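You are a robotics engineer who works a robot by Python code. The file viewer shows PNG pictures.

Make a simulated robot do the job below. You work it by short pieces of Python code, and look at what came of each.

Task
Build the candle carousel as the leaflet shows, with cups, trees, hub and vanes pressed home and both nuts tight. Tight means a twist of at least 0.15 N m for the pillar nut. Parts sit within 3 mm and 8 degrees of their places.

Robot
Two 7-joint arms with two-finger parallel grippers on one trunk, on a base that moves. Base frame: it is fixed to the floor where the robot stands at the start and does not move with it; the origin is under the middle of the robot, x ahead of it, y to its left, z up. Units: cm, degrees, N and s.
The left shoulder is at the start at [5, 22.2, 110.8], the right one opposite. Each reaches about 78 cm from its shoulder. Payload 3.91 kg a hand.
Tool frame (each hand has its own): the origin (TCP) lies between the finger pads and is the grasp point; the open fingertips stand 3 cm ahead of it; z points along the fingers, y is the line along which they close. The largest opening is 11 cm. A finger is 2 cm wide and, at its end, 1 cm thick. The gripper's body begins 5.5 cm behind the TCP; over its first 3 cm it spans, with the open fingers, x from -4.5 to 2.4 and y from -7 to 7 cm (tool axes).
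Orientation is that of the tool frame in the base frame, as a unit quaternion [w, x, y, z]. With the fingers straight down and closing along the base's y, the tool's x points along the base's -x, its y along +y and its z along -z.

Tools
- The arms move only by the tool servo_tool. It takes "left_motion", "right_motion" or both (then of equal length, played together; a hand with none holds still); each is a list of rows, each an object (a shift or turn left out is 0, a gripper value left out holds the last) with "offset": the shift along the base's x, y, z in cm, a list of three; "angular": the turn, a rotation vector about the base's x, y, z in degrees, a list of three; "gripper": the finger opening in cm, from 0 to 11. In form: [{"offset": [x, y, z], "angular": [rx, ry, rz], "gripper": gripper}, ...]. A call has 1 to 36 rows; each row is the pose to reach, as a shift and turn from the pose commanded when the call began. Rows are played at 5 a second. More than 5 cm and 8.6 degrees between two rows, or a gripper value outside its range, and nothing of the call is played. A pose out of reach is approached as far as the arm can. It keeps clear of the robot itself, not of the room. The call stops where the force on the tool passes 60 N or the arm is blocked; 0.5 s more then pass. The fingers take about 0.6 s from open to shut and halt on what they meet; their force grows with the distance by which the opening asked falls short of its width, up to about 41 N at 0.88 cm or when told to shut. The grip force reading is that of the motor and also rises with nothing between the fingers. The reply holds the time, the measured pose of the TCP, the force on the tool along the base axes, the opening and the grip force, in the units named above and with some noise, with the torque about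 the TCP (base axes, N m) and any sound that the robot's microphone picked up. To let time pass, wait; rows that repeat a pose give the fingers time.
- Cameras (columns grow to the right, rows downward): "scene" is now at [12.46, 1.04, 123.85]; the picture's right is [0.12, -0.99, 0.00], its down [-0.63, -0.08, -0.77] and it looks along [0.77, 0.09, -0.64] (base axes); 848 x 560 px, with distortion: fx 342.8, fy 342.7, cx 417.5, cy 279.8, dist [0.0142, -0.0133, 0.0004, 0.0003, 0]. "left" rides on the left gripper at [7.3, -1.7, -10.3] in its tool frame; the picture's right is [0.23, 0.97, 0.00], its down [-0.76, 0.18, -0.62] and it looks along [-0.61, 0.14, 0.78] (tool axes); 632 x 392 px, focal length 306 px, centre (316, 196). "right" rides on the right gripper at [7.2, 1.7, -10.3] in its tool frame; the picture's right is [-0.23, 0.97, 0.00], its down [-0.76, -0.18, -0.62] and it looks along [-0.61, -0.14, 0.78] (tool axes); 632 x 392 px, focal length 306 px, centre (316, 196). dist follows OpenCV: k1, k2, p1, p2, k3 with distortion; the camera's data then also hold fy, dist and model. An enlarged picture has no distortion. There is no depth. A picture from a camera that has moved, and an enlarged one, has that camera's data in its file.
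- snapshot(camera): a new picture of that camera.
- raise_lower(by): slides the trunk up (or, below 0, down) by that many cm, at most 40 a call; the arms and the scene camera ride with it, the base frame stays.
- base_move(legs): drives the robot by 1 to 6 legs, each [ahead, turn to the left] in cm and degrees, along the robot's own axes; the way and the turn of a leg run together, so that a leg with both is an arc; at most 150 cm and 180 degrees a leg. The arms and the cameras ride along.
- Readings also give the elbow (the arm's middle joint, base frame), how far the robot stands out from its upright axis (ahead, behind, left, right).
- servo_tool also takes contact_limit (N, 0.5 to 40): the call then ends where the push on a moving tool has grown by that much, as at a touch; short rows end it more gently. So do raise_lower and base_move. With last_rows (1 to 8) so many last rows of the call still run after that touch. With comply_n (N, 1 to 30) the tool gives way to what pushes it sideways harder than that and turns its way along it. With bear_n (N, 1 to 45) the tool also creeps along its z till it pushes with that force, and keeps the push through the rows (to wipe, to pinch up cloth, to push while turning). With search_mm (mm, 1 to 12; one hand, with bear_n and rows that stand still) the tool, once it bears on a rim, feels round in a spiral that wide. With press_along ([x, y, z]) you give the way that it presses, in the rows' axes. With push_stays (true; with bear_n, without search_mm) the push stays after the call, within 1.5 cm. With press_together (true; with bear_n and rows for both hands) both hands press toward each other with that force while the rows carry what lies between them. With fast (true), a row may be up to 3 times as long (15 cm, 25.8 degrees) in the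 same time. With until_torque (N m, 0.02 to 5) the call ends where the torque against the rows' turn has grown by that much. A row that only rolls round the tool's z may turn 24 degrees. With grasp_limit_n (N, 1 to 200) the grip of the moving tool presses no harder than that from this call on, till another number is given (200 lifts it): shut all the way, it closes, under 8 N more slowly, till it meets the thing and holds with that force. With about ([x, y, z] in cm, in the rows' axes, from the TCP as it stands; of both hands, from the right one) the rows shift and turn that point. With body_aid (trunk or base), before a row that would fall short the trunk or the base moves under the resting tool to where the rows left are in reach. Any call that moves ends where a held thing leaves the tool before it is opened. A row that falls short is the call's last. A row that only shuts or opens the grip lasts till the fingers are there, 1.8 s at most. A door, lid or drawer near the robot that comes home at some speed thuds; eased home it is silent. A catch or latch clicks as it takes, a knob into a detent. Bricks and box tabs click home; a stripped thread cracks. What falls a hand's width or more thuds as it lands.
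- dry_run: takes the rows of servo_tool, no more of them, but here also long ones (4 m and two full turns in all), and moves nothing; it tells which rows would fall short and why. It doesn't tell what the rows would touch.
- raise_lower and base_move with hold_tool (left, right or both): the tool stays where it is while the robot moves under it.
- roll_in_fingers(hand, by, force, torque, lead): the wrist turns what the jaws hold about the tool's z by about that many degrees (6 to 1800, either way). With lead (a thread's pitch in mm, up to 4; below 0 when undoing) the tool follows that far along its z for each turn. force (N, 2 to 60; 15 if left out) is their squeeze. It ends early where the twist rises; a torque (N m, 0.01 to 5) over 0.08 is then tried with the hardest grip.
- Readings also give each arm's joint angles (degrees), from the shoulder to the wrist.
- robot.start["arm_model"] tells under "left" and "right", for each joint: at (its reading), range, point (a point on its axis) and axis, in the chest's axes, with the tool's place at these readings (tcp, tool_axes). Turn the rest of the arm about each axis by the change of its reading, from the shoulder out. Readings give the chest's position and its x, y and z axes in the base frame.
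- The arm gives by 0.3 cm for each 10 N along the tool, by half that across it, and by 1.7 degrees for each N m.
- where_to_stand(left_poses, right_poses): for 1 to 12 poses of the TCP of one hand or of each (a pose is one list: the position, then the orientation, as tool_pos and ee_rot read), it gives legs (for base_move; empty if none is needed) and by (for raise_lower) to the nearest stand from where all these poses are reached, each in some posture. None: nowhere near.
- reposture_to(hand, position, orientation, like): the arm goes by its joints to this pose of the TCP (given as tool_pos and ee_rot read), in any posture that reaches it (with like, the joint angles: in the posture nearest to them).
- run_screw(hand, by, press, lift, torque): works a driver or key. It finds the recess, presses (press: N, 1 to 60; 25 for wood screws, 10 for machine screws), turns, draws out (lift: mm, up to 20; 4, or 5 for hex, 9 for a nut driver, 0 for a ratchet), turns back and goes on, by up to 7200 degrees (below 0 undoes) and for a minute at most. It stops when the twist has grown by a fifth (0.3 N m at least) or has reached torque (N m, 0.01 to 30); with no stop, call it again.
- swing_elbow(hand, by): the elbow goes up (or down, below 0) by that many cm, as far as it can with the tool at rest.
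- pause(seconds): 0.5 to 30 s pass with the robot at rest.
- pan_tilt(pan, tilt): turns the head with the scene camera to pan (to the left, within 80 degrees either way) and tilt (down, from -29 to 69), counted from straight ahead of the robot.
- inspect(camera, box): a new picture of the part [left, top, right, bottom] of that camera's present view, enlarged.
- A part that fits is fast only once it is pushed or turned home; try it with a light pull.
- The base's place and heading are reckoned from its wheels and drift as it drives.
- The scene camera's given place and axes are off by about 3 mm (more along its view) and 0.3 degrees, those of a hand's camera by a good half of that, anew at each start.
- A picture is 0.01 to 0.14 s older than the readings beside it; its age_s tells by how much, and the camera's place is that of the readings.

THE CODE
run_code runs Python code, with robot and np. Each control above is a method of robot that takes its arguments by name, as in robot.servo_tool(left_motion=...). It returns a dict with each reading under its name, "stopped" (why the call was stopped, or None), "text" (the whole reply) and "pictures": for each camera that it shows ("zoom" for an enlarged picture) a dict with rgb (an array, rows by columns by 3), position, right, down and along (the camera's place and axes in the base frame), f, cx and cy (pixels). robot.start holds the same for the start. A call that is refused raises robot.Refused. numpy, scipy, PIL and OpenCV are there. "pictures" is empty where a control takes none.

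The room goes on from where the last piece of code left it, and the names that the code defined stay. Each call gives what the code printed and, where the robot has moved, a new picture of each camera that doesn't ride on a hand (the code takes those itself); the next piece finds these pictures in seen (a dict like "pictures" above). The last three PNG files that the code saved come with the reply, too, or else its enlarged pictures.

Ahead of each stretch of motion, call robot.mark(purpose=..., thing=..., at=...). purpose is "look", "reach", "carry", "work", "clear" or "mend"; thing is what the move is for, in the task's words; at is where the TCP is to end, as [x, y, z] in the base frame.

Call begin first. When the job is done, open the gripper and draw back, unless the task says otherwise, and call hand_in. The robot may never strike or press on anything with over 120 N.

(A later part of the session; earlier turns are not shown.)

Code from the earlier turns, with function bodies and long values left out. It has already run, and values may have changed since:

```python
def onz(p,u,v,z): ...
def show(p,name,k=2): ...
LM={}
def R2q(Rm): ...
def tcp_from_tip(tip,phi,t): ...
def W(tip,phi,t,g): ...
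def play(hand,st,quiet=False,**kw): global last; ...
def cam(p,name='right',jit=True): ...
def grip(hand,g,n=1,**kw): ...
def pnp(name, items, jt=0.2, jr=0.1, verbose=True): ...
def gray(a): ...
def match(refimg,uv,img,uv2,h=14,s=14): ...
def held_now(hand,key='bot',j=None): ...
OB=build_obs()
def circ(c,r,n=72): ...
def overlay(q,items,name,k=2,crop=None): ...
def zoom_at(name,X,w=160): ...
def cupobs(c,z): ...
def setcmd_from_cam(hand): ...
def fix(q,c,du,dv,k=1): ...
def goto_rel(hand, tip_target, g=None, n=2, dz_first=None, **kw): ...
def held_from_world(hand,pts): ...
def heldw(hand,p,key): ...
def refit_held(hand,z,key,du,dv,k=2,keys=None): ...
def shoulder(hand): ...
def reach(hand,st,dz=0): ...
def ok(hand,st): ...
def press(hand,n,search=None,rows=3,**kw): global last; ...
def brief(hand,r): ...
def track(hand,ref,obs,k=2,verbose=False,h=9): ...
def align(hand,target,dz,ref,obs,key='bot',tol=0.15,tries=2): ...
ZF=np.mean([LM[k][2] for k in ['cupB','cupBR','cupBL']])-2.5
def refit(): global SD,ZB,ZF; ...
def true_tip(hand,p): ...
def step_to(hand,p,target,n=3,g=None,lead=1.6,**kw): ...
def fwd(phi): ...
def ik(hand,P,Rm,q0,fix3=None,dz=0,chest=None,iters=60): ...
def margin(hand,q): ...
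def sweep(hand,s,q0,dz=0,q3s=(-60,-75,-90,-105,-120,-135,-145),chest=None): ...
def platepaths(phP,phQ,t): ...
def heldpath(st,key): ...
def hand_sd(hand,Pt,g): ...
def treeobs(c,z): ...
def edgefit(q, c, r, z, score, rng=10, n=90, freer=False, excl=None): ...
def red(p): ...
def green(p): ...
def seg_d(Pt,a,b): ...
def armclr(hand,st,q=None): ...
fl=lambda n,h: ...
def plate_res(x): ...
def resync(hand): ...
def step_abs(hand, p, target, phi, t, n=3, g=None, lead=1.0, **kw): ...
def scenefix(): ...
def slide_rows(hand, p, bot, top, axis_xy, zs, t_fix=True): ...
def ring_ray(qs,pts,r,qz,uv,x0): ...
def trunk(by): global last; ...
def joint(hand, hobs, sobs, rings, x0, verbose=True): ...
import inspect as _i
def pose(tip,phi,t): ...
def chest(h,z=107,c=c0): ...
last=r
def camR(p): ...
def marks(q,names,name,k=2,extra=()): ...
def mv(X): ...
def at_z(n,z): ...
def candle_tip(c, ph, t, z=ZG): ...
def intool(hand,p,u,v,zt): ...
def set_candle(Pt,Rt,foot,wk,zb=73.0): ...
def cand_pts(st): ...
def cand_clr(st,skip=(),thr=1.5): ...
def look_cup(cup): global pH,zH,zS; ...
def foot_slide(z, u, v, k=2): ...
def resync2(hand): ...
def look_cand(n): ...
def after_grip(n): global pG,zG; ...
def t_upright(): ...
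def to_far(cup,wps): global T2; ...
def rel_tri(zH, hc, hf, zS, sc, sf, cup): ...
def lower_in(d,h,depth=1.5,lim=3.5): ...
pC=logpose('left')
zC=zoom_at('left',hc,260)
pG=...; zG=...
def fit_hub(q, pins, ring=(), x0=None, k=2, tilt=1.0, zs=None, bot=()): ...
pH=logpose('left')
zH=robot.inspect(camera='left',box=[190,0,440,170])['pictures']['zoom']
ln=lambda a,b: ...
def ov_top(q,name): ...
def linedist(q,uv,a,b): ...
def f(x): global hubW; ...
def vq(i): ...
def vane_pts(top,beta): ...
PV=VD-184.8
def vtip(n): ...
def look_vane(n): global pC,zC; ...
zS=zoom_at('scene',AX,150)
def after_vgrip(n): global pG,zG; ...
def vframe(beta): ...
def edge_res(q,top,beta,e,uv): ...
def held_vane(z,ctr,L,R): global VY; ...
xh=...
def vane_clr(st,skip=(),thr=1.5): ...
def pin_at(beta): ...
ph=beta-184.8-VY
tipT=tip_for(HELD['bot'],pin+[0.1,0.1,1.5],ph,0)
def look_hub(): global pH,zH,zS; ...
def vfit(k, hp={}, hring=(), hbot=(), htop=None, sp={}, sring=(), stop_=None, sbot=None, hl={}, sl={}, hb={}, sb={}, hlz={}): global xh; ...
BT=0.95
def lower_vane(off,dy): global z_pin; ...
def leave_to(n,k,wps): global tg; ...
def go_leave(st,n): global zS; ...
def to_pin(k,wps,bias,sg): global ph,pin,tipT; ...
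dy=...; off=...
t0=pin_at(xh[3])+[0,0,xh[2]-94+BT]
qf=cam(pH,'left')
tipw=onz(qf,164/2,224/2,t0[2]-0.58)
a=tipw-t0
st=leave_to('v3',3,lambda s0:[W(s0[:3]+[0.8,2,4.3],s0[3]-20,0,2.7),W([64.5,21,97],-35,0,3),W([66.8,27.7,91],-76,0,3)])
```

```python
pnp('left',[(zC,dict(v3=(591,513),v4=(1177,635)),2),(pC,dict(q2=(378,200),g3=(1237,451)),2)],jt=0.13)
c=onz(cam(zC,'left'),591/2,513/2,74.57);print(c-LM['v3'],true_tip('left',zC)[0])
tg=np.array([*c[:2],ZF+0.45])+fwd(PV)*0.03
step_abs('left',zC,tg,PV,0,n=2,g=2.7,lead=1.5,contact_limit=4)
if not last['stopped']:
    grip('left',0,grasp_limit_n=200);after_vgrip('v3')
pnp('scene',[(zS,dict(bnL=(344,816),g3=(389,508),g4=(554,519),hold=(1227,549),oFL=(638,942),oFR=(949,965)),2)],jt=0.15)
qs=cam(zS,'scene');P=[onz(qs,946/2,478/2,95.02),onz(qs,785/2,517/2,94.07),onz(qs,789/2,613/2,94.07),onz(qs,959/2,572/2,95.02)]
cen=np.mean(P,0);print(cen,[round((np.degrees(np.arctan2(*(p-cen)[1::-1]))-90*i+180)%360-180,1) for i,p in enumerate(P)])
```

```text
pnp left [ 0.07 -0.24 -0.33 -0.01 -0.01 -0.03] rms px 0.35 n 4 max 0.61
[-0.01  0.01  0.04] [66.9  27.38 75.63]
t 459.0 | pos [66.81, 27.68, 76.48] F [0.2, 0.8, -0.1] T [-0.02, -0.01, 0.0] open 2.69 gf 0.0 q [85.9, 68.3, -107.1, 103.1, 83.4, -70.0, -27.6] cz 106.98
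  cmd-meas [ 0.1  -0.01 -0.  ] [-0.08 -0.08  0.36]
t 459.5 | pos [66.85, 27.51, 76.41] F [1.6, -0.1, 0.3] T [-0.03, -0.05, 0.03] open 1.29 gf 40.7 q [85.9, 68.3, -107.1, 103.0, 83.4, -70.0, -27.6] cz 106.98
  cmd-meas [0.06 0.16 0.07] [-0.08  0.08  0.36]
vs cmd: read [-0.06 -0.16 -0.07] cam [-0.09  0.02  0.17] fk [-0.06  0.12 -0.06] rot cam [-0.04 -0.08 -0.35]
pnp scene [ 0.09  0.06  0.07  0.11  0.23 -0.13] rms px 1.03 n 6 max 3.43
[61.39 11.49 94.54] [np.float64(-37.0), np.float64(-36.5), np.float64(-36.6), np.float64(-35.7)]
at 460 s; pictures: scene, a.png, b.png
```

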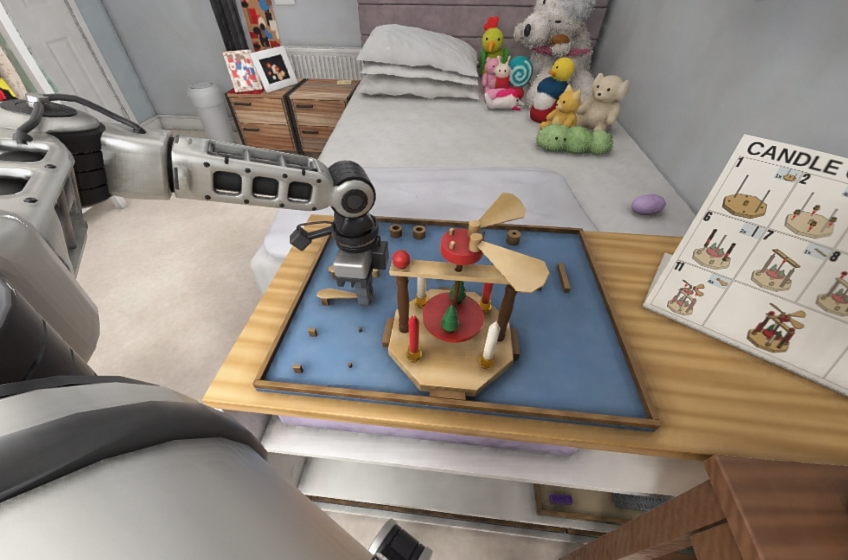

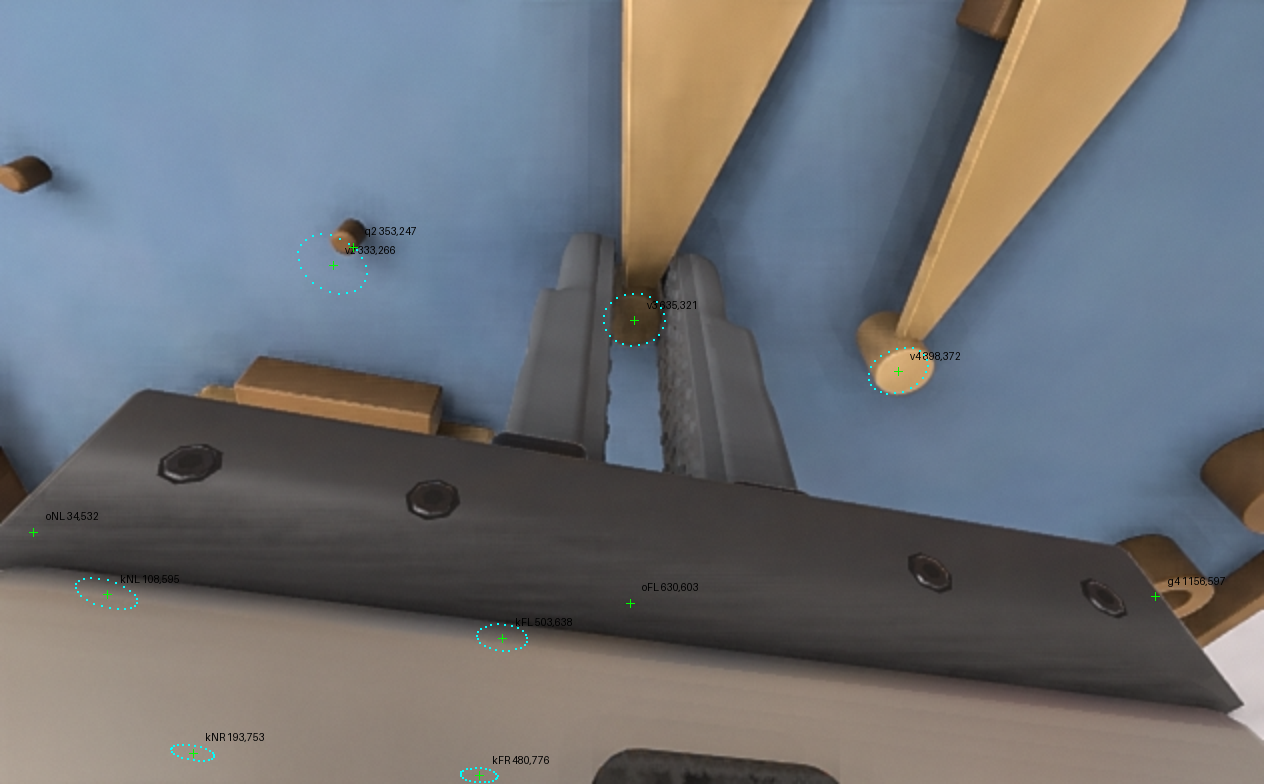

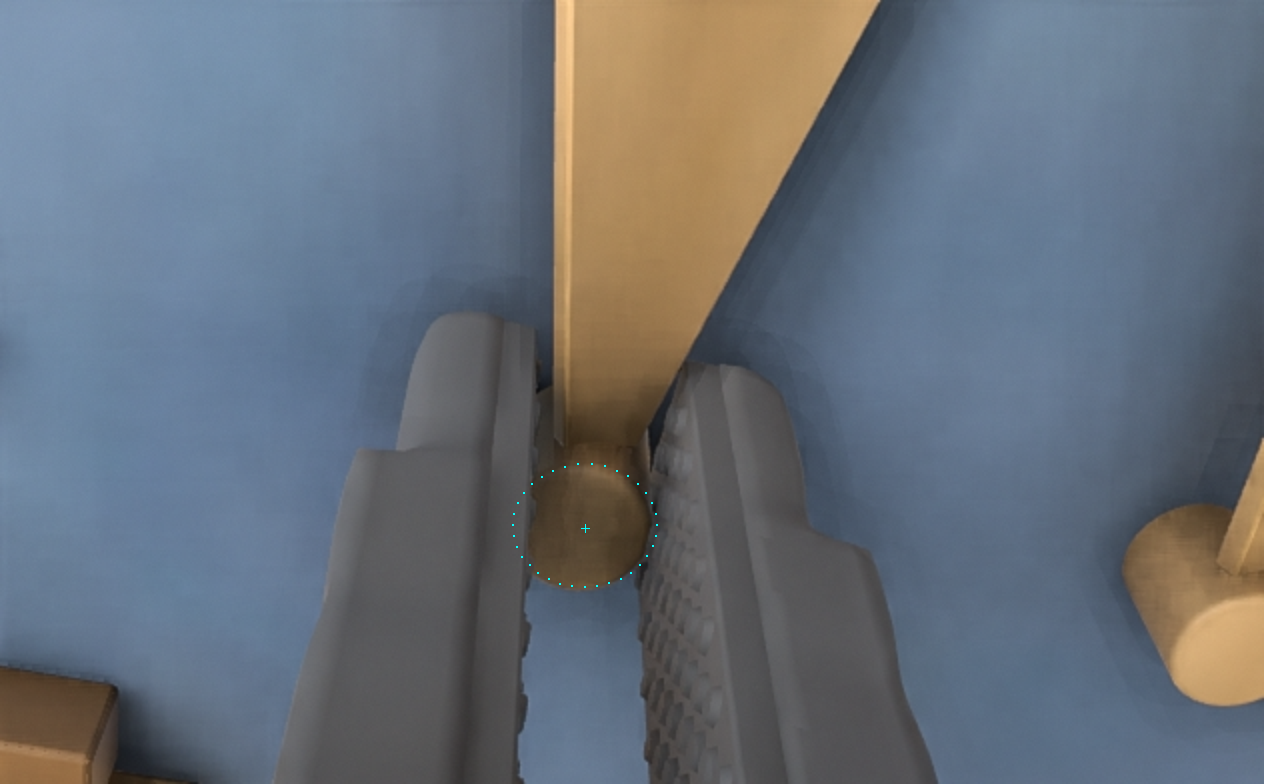

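```python
pnp('left',[(pG,dict(q2=(344,242),v4=(904,371)),2)],jt=0.13)
held_vane(zG,(579,530),[(572,0),(568,444)],[(882,0),(646,432)])
OB.pop('v3');xh[:2]=[61.33,11.52];xh[3]=-36.4
for k in (0,3): OB['m%d'%k]=vane_pts(pin_at(xh[3]+90*k)+[0,0,BT],xh[3]+90*k)
st=to_pin(2,lambda s0,ph:[W(s0[:3]+[0,0.4,9],PV+3,0,0),W([65,24.5,93],-70,0,0),W([61.3,17,97.6],-54,0,0)],[0,-0.2],1)
robot.mark(purpose='carry',thing='vane',at=tcp_from_tip(tipT-[0,0,2.3],ph,0).tolist())
play('left',st);look_hub()
```

```text
pnp left [ 0.11 -0.23 -0.28 -0.01  0.01  0.03] rms px 0.18 n 2 max 0.2
blade dir [94.62] [-0.8 -0.2  0.6  1.8] {'top': array([-0.13, -0.04,  1.8 ]), 'bot': array([-0.12, -0.04,  3.57]), 'tip': array([9.27, 0.02, 1.79])} yaw vs camera side -0.3600697888915925 tip z 73.36766688980705
12 phi -40.839930211108424 {('m3', 'finger'): (1.04, 11.0)} {'m3': (1.29, 11.0)} seated {('m3', 'finger'): (0.29, 1.0), ('hub', 'finger'): (0.42, 0.0), ('spin', 'finger'): (1.13, 1.0)} 36.6
arm clear 6.9 end q [111.  48. -94. 111. 107. -96.  49.] elbow [ 55.  41. 115.]
t 462.4 | pos [59.52, 12.53, 98.99] F [0.0, 0.2, -0.3] T [0.01, -0.02, 0.0] open 1.29 gf 41.0 q [111.3, 47.6, -94.4, 111.1, 107.4, -95.6, 48.9] cz 107.15
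  cmd-meas [0.2  0.02 0.08] [-0.29 -0.15  0.07]
vs cmd: read [-0.2  -0.02 -0.08] cam [-0.04 -0.01  0.07] fk [-0.14 -0.07  0.08] rot cam [ 0.26 -0.07 -0.1 ]
at 462 s; pictures: scene, b.png, a.png, c.png
```

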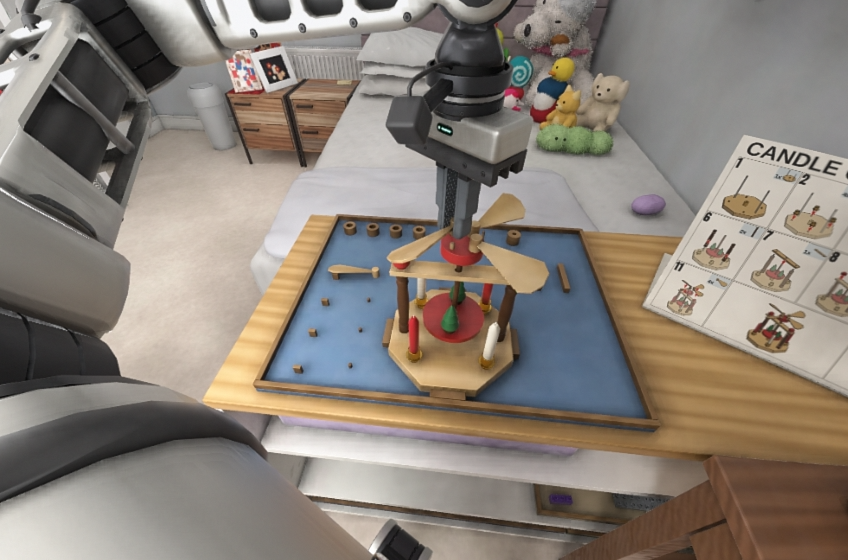

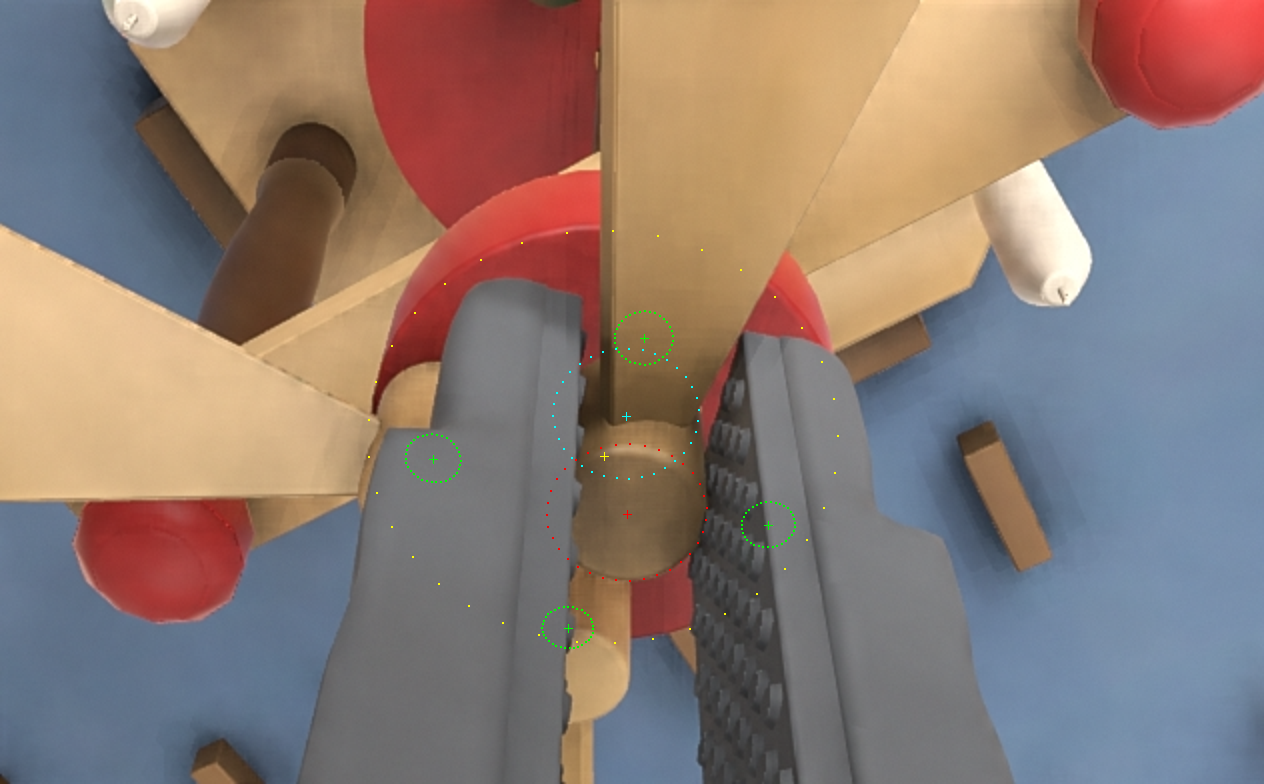

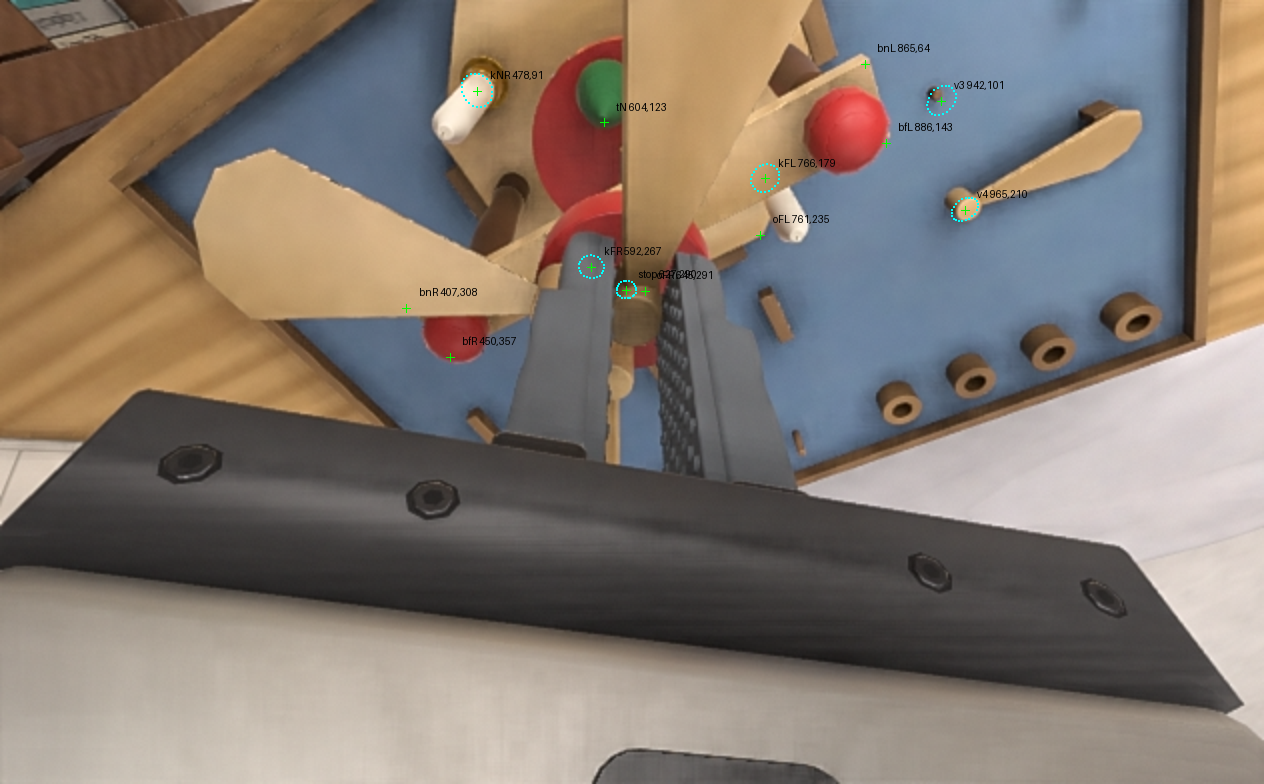

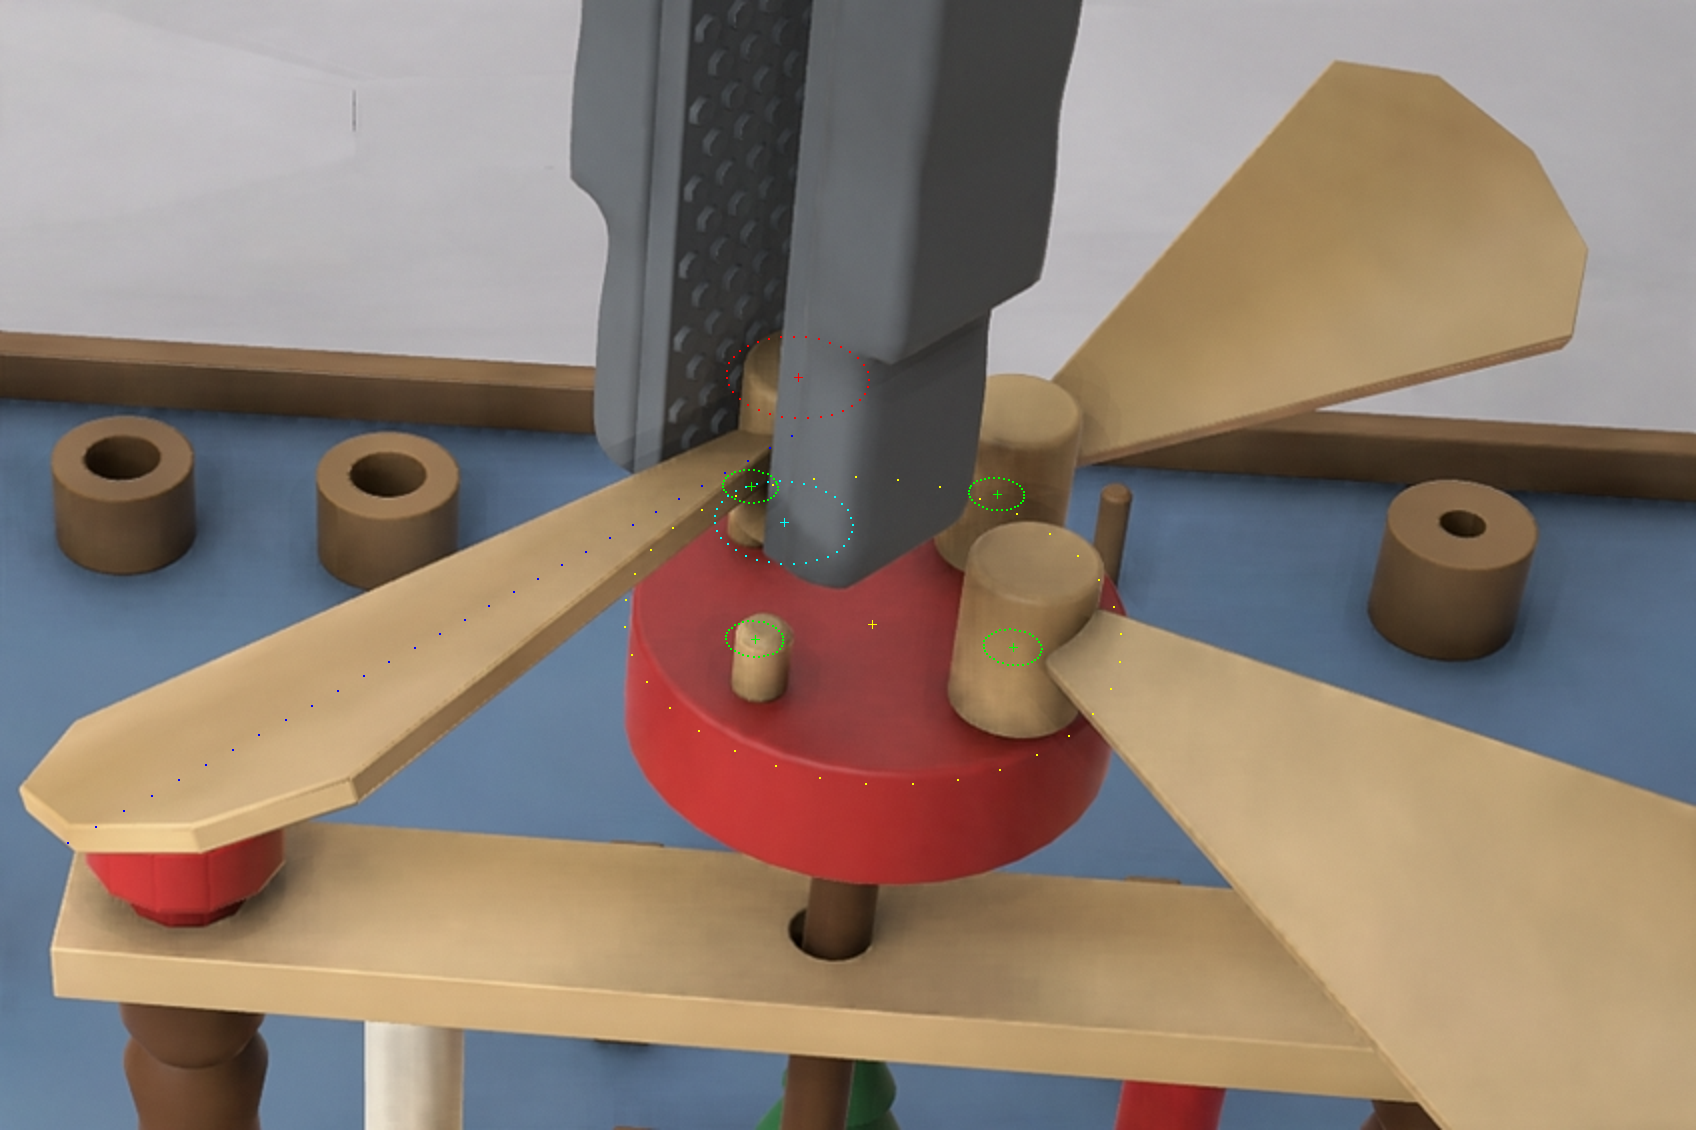

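```python
src=_i.getsource(vfit).replace("return np.concatenate(o)","return np.nan_to_num(np.concatenate(o))").replace("[61.25,11.73,94.0,xh[3]]","[xh[0],xh[1],94.04,xh[3]]")
exec(src)
off,dy=vfit(2,hring=[(600,228),(520,238),(450,278),(400,335),(635,637),(690,628)],hbot=[(600,170),(520,181),(460,219)],htop=(632,514),hb={0:(570,676)},
 sp={2:(763,626)},sb={0:(1015,411),3:(1036,563)},sring=[(632,610),(670,700),(770,757),(880,772),(1000,758)],stop_=(815,np.nan),
 hl=dict(v4=(967,207),g1=(1136,322),g2=(1053,353),g3=(974,380),g4=(901,406),bnL=(866,58),kNR=(481,84)),sl=dict(bnL=(51,948),g3=(122,457),g4=(388,474),hold=(1462,523),pin1=(1116,492)))
qf=cam(pH,'left');t3=pin_at(xh[3]+270)+[0,0,xh[2]-94+BT];a=onz(qf,194/2,220/2,t3[2]-0.58)-t3;print('vane 3 dir',(np.degrees(np.arctan2(a[1],a[0]))-xh[3]-270+180)%360-180,np.hypot(*a[:2]))
```

```text
jh [ 0.1  -0.1  -0.03 -0.09 -0.07  0.02] js [ 0.08  0.07 -0.03  0.03  0.13 -0.06] dt [-0.01  0.04  0.04] hub [ 61.38  11.49  94.05 -36.43]
res [ 0.4  1.   0.4 -0.8  0.5 -0.9 -2.1 -0.3 -1.3  0.2 -0.2 -0.3 -0.6  0.3
 -0.5  1.1  0.2  0.2  2.6  2.2 -1.  -1.8 -0.7  0.2 -0.8  0.   0.5  0.2
  0.2 -0.7 -0.6 -0.8 -0.2  0.5 -0.3  1.   1.9  0.3 -1.7  1.9 -0.1 -0.3
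  0.4 -0.1  0.6 -0.2  0.4  5.1 -1.4 -0. ]
boss bottom - pin top [ 0.06 -0.26  1.46] blade minus radial -0.0 axis lean [-0.06 -0.14]
vane 3 dir -2.2987534345179483 9.402570319377231
at 462 s; pictures: b.png, c.png
```

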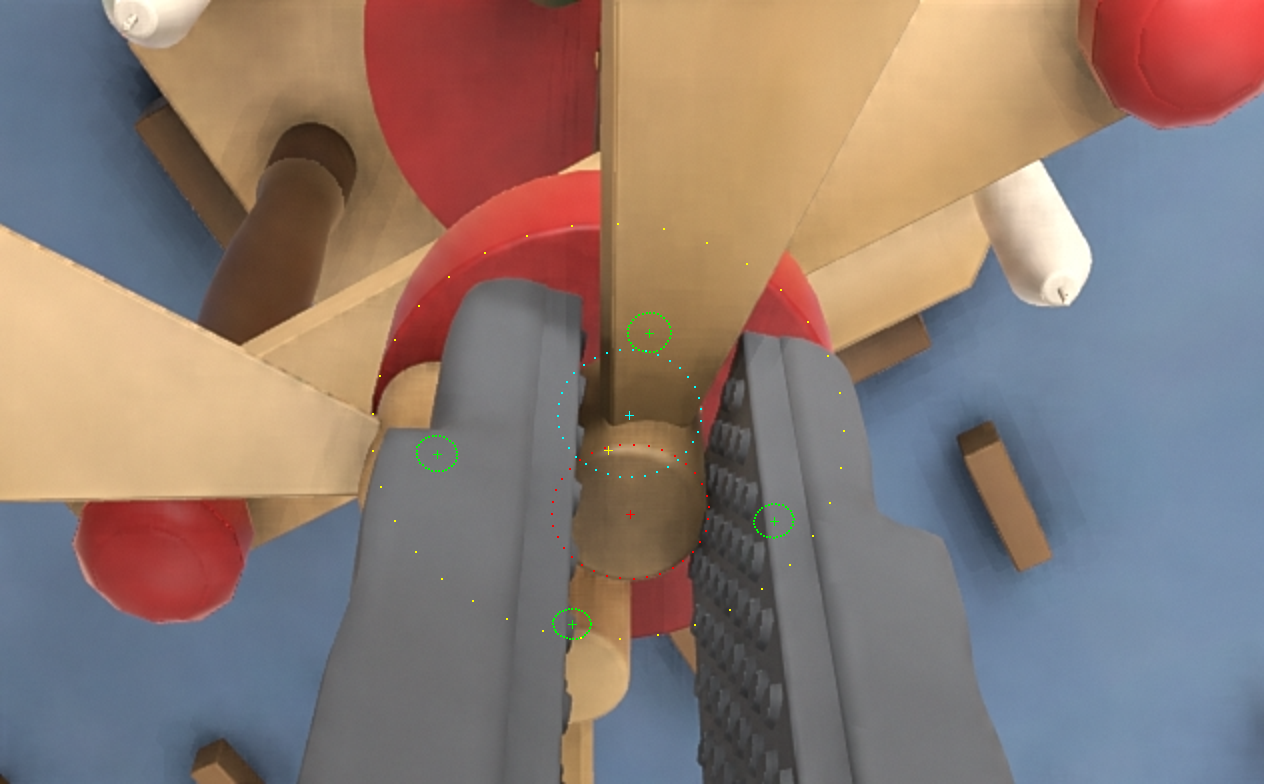

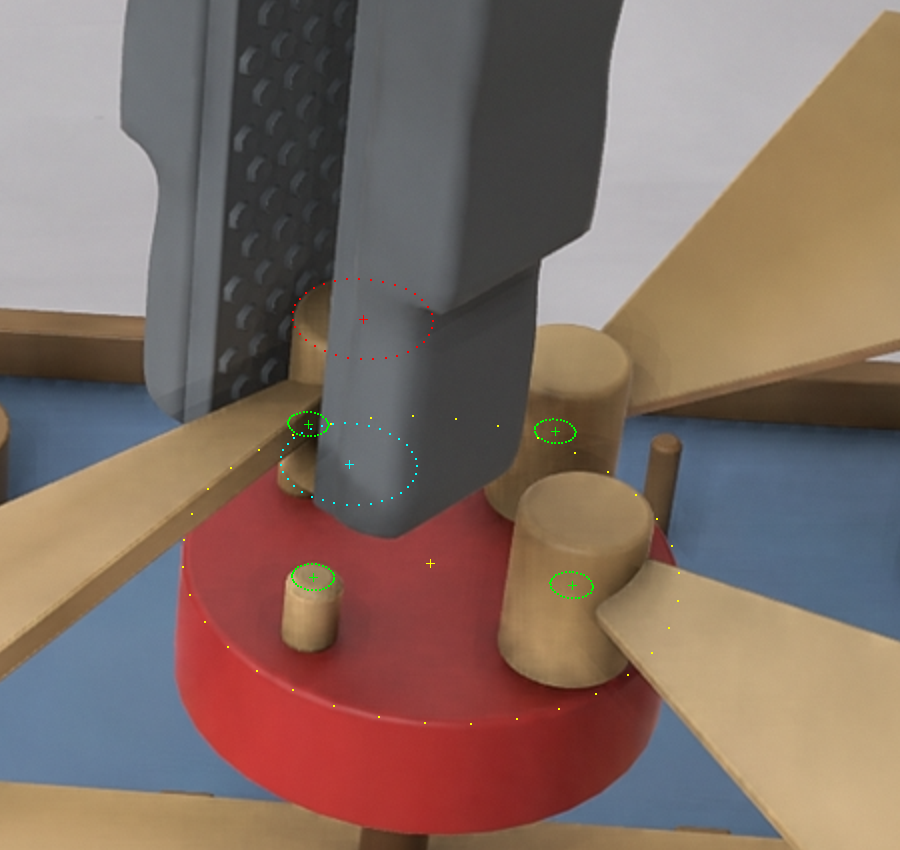

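```python
lower_vane(off,dy)
```

```text
t 463.9 | pos [59.56, 12.82, 97.71] F [-0.1, 0.3, 0.9] T [-0.01, 0.01, 0.0] open 1.29 gf 41.7 q [109.6, 48.6, -95.1, 112.4, 105.6, -94.2, 48.9] cz 107.15
  >> ["stopped in row 5 (left hand): the force on the tool changed by as much as was asked; the commanded pose now lies on the row's line, as far along as the tool got"]
below pin top by -0.17813356197009966
vs cmd: read [0. 0. 0.] cam [ 0.21 -0.04  0.04] fk [ 0.06 -0.   -0.08] rot cam [-0.12 -0.1  -0.2 ]
at 464 s; pictures: scene, b.png, a.png, c.png
```

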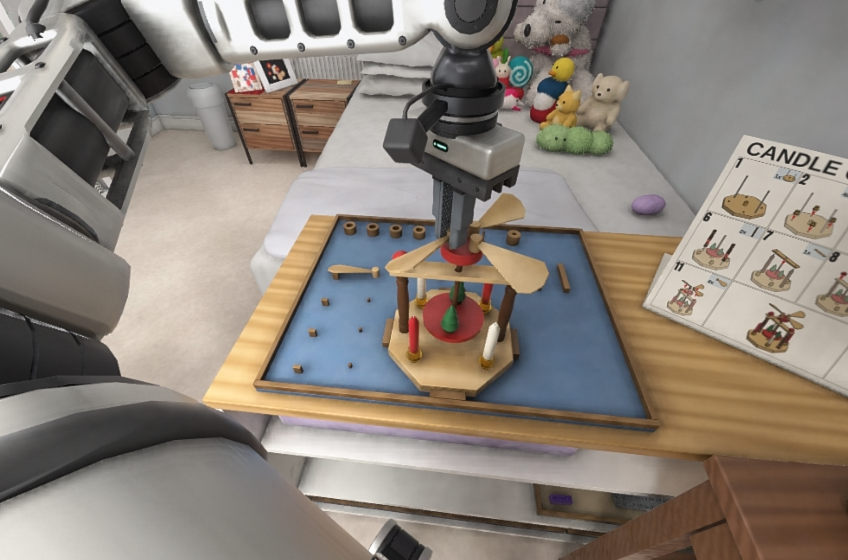

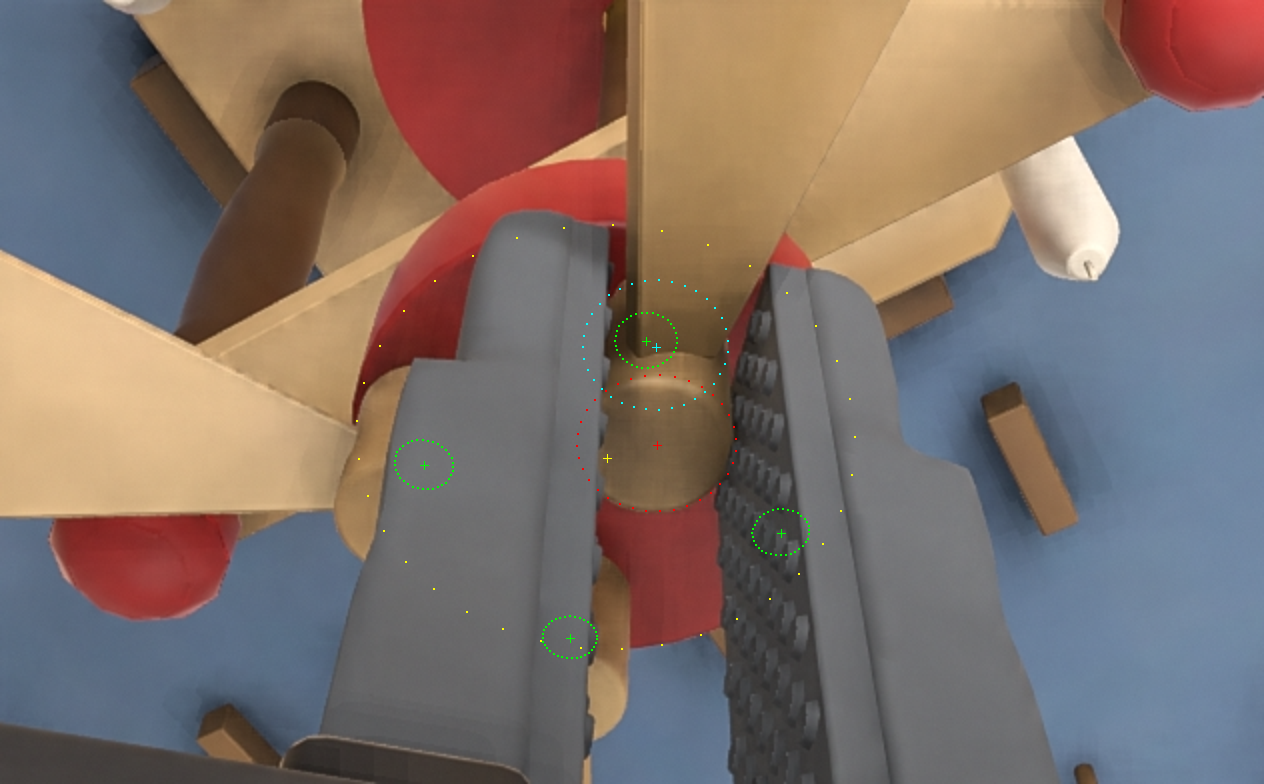

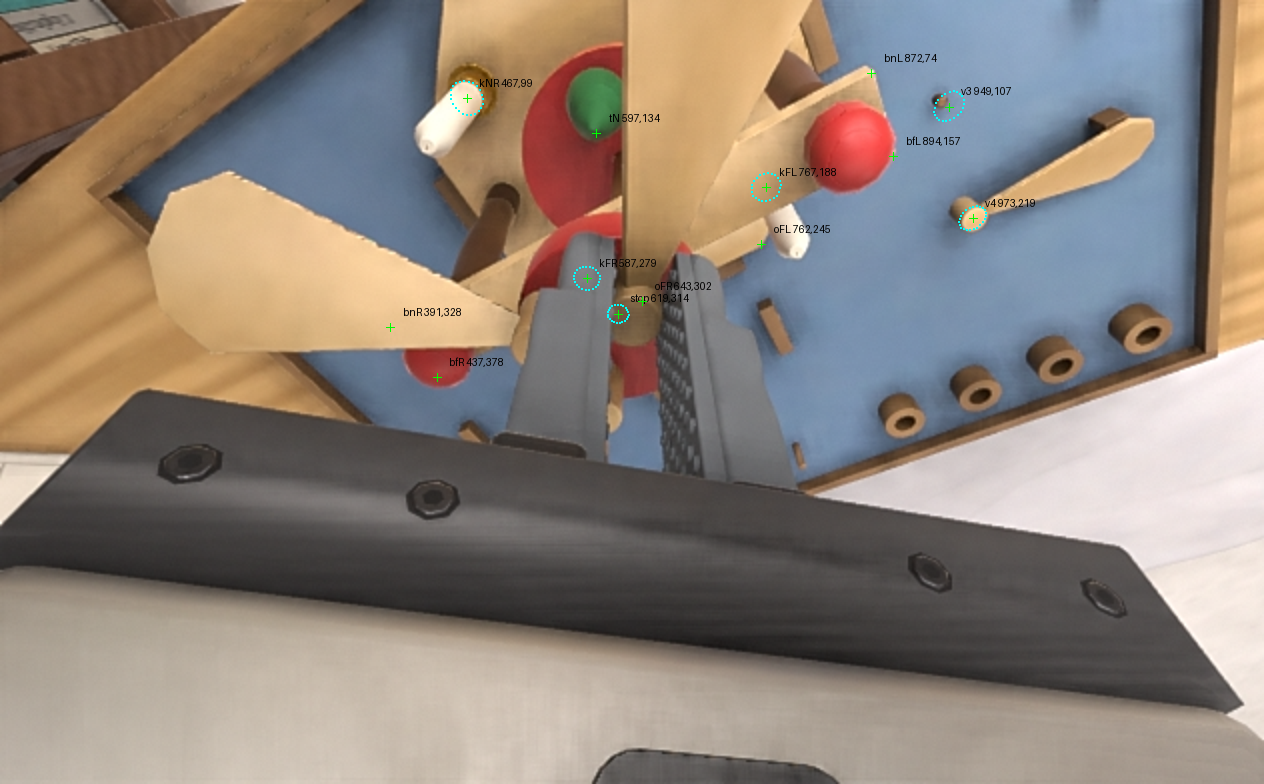

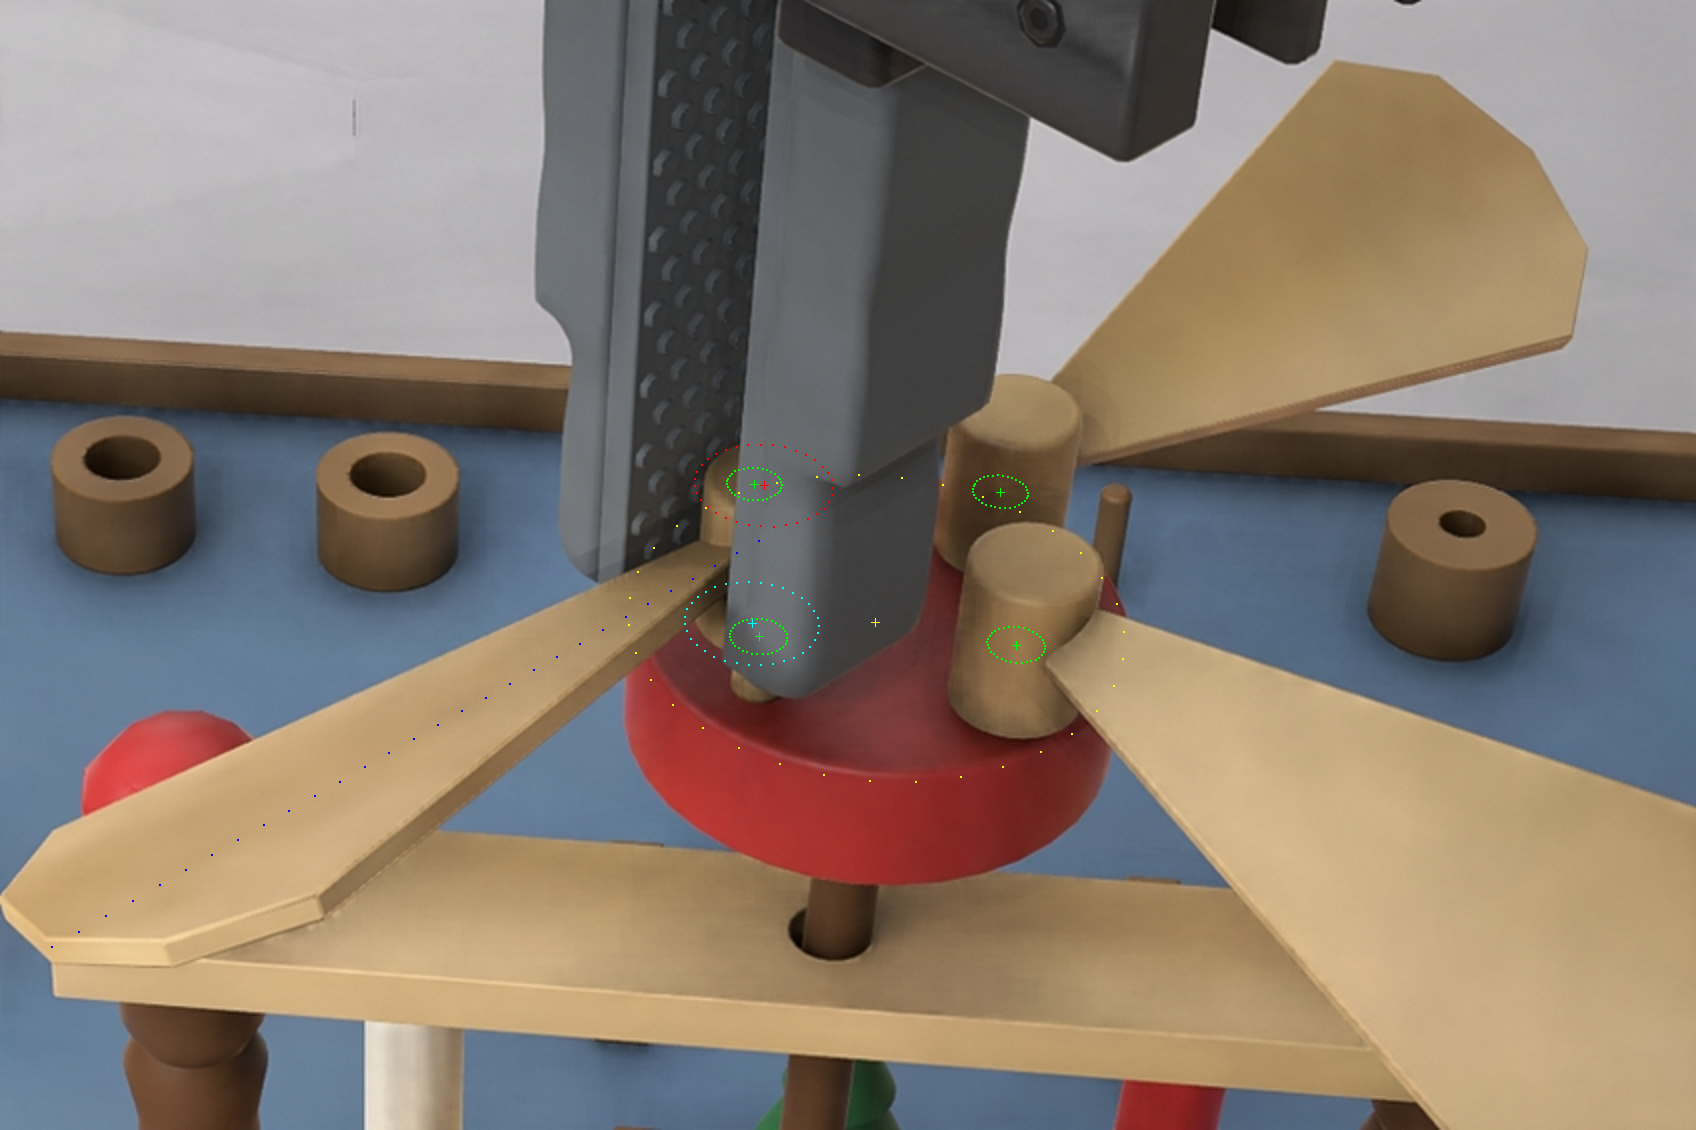

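```python
off,dy=vfit(2,hring=[(620,226),(470,258),(410,305),(370,375),(632,647),(700,635)],hbot=[(625,161),(540,166),(470,195),(420,238)],htop=(658,445),hb={0:(567,np.nan),3:(404,np.nan)},
 sp={2:(763,626)},sb={0:(1015,411),3:(1036,563)},sring=[(670,700),(770,757),(880,772),(1000,758)],stop_=(775,np.nan),sbot=(763,np.nan),
 hl=dict(v4=(974,218),g1=(1145,335),g2=(1061,366),g3=(980,395),g4=(905,420),bnL=(869,69),kNR=(469,92)),sl=dict(g3=(122,457),g4=(388,474),hold=(1462,523),pin1=(1116,492)))
z2=robot.inspect(camera='scene',box=[432,222,472,256])['pictures']['zoom'];show(z2,'a.png',2)
z3=robot.inspect(camera='left',box=[255,100,375,215])['pictures']['zoom'];overlay(cam(z3,'left'),[(xh[:3]-[0,0,.82],2.68,'yellow'),(xh[:3]-[0,0,2.38],2.68,'lime'),(heldw('left',z3,'bot'),0.69,'cyan'),(heldw('left',z3,'top'),0.69,'red')],'b.png')
```

```text
jh [ 0.11 -0.03 -0.07 -0.07  0.01  0.12] js [ 0.09  0.05 -0.02  0.02  0.14 -0.05] dt [-0.05  0.01  0.09] hub [ 61.43  11.49  94.02 -36.25]
res [ 0.9  1.1 -0.4  0.   4.   0.   0.3 -0.8 -1.8 -0.4 -1.  -0.9 -1.  -1.5
 -0.5  0.1 -0.6  0.2  0.4  0.4  2.8  2.3 -0.9 -1.7 -0.8  0.3 -0.6  0.
 -0.7  0.   0.   0.   1.5 -0.8 -0.5 -0.6 -0.4 -0.5 -0.6  0.8  2.7  0.9
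 -1.6  2.5  0.3 -0.2  0.6 -0.2  0.4  5.2 -1.5  0. ]
boss bottom - pin top [ 0.14  0.04 -0.03] blade minus radial -0.3 axis lean [ 0.03 -0.04]
at 464 s; pictures: c.png, a.png, b.png
```

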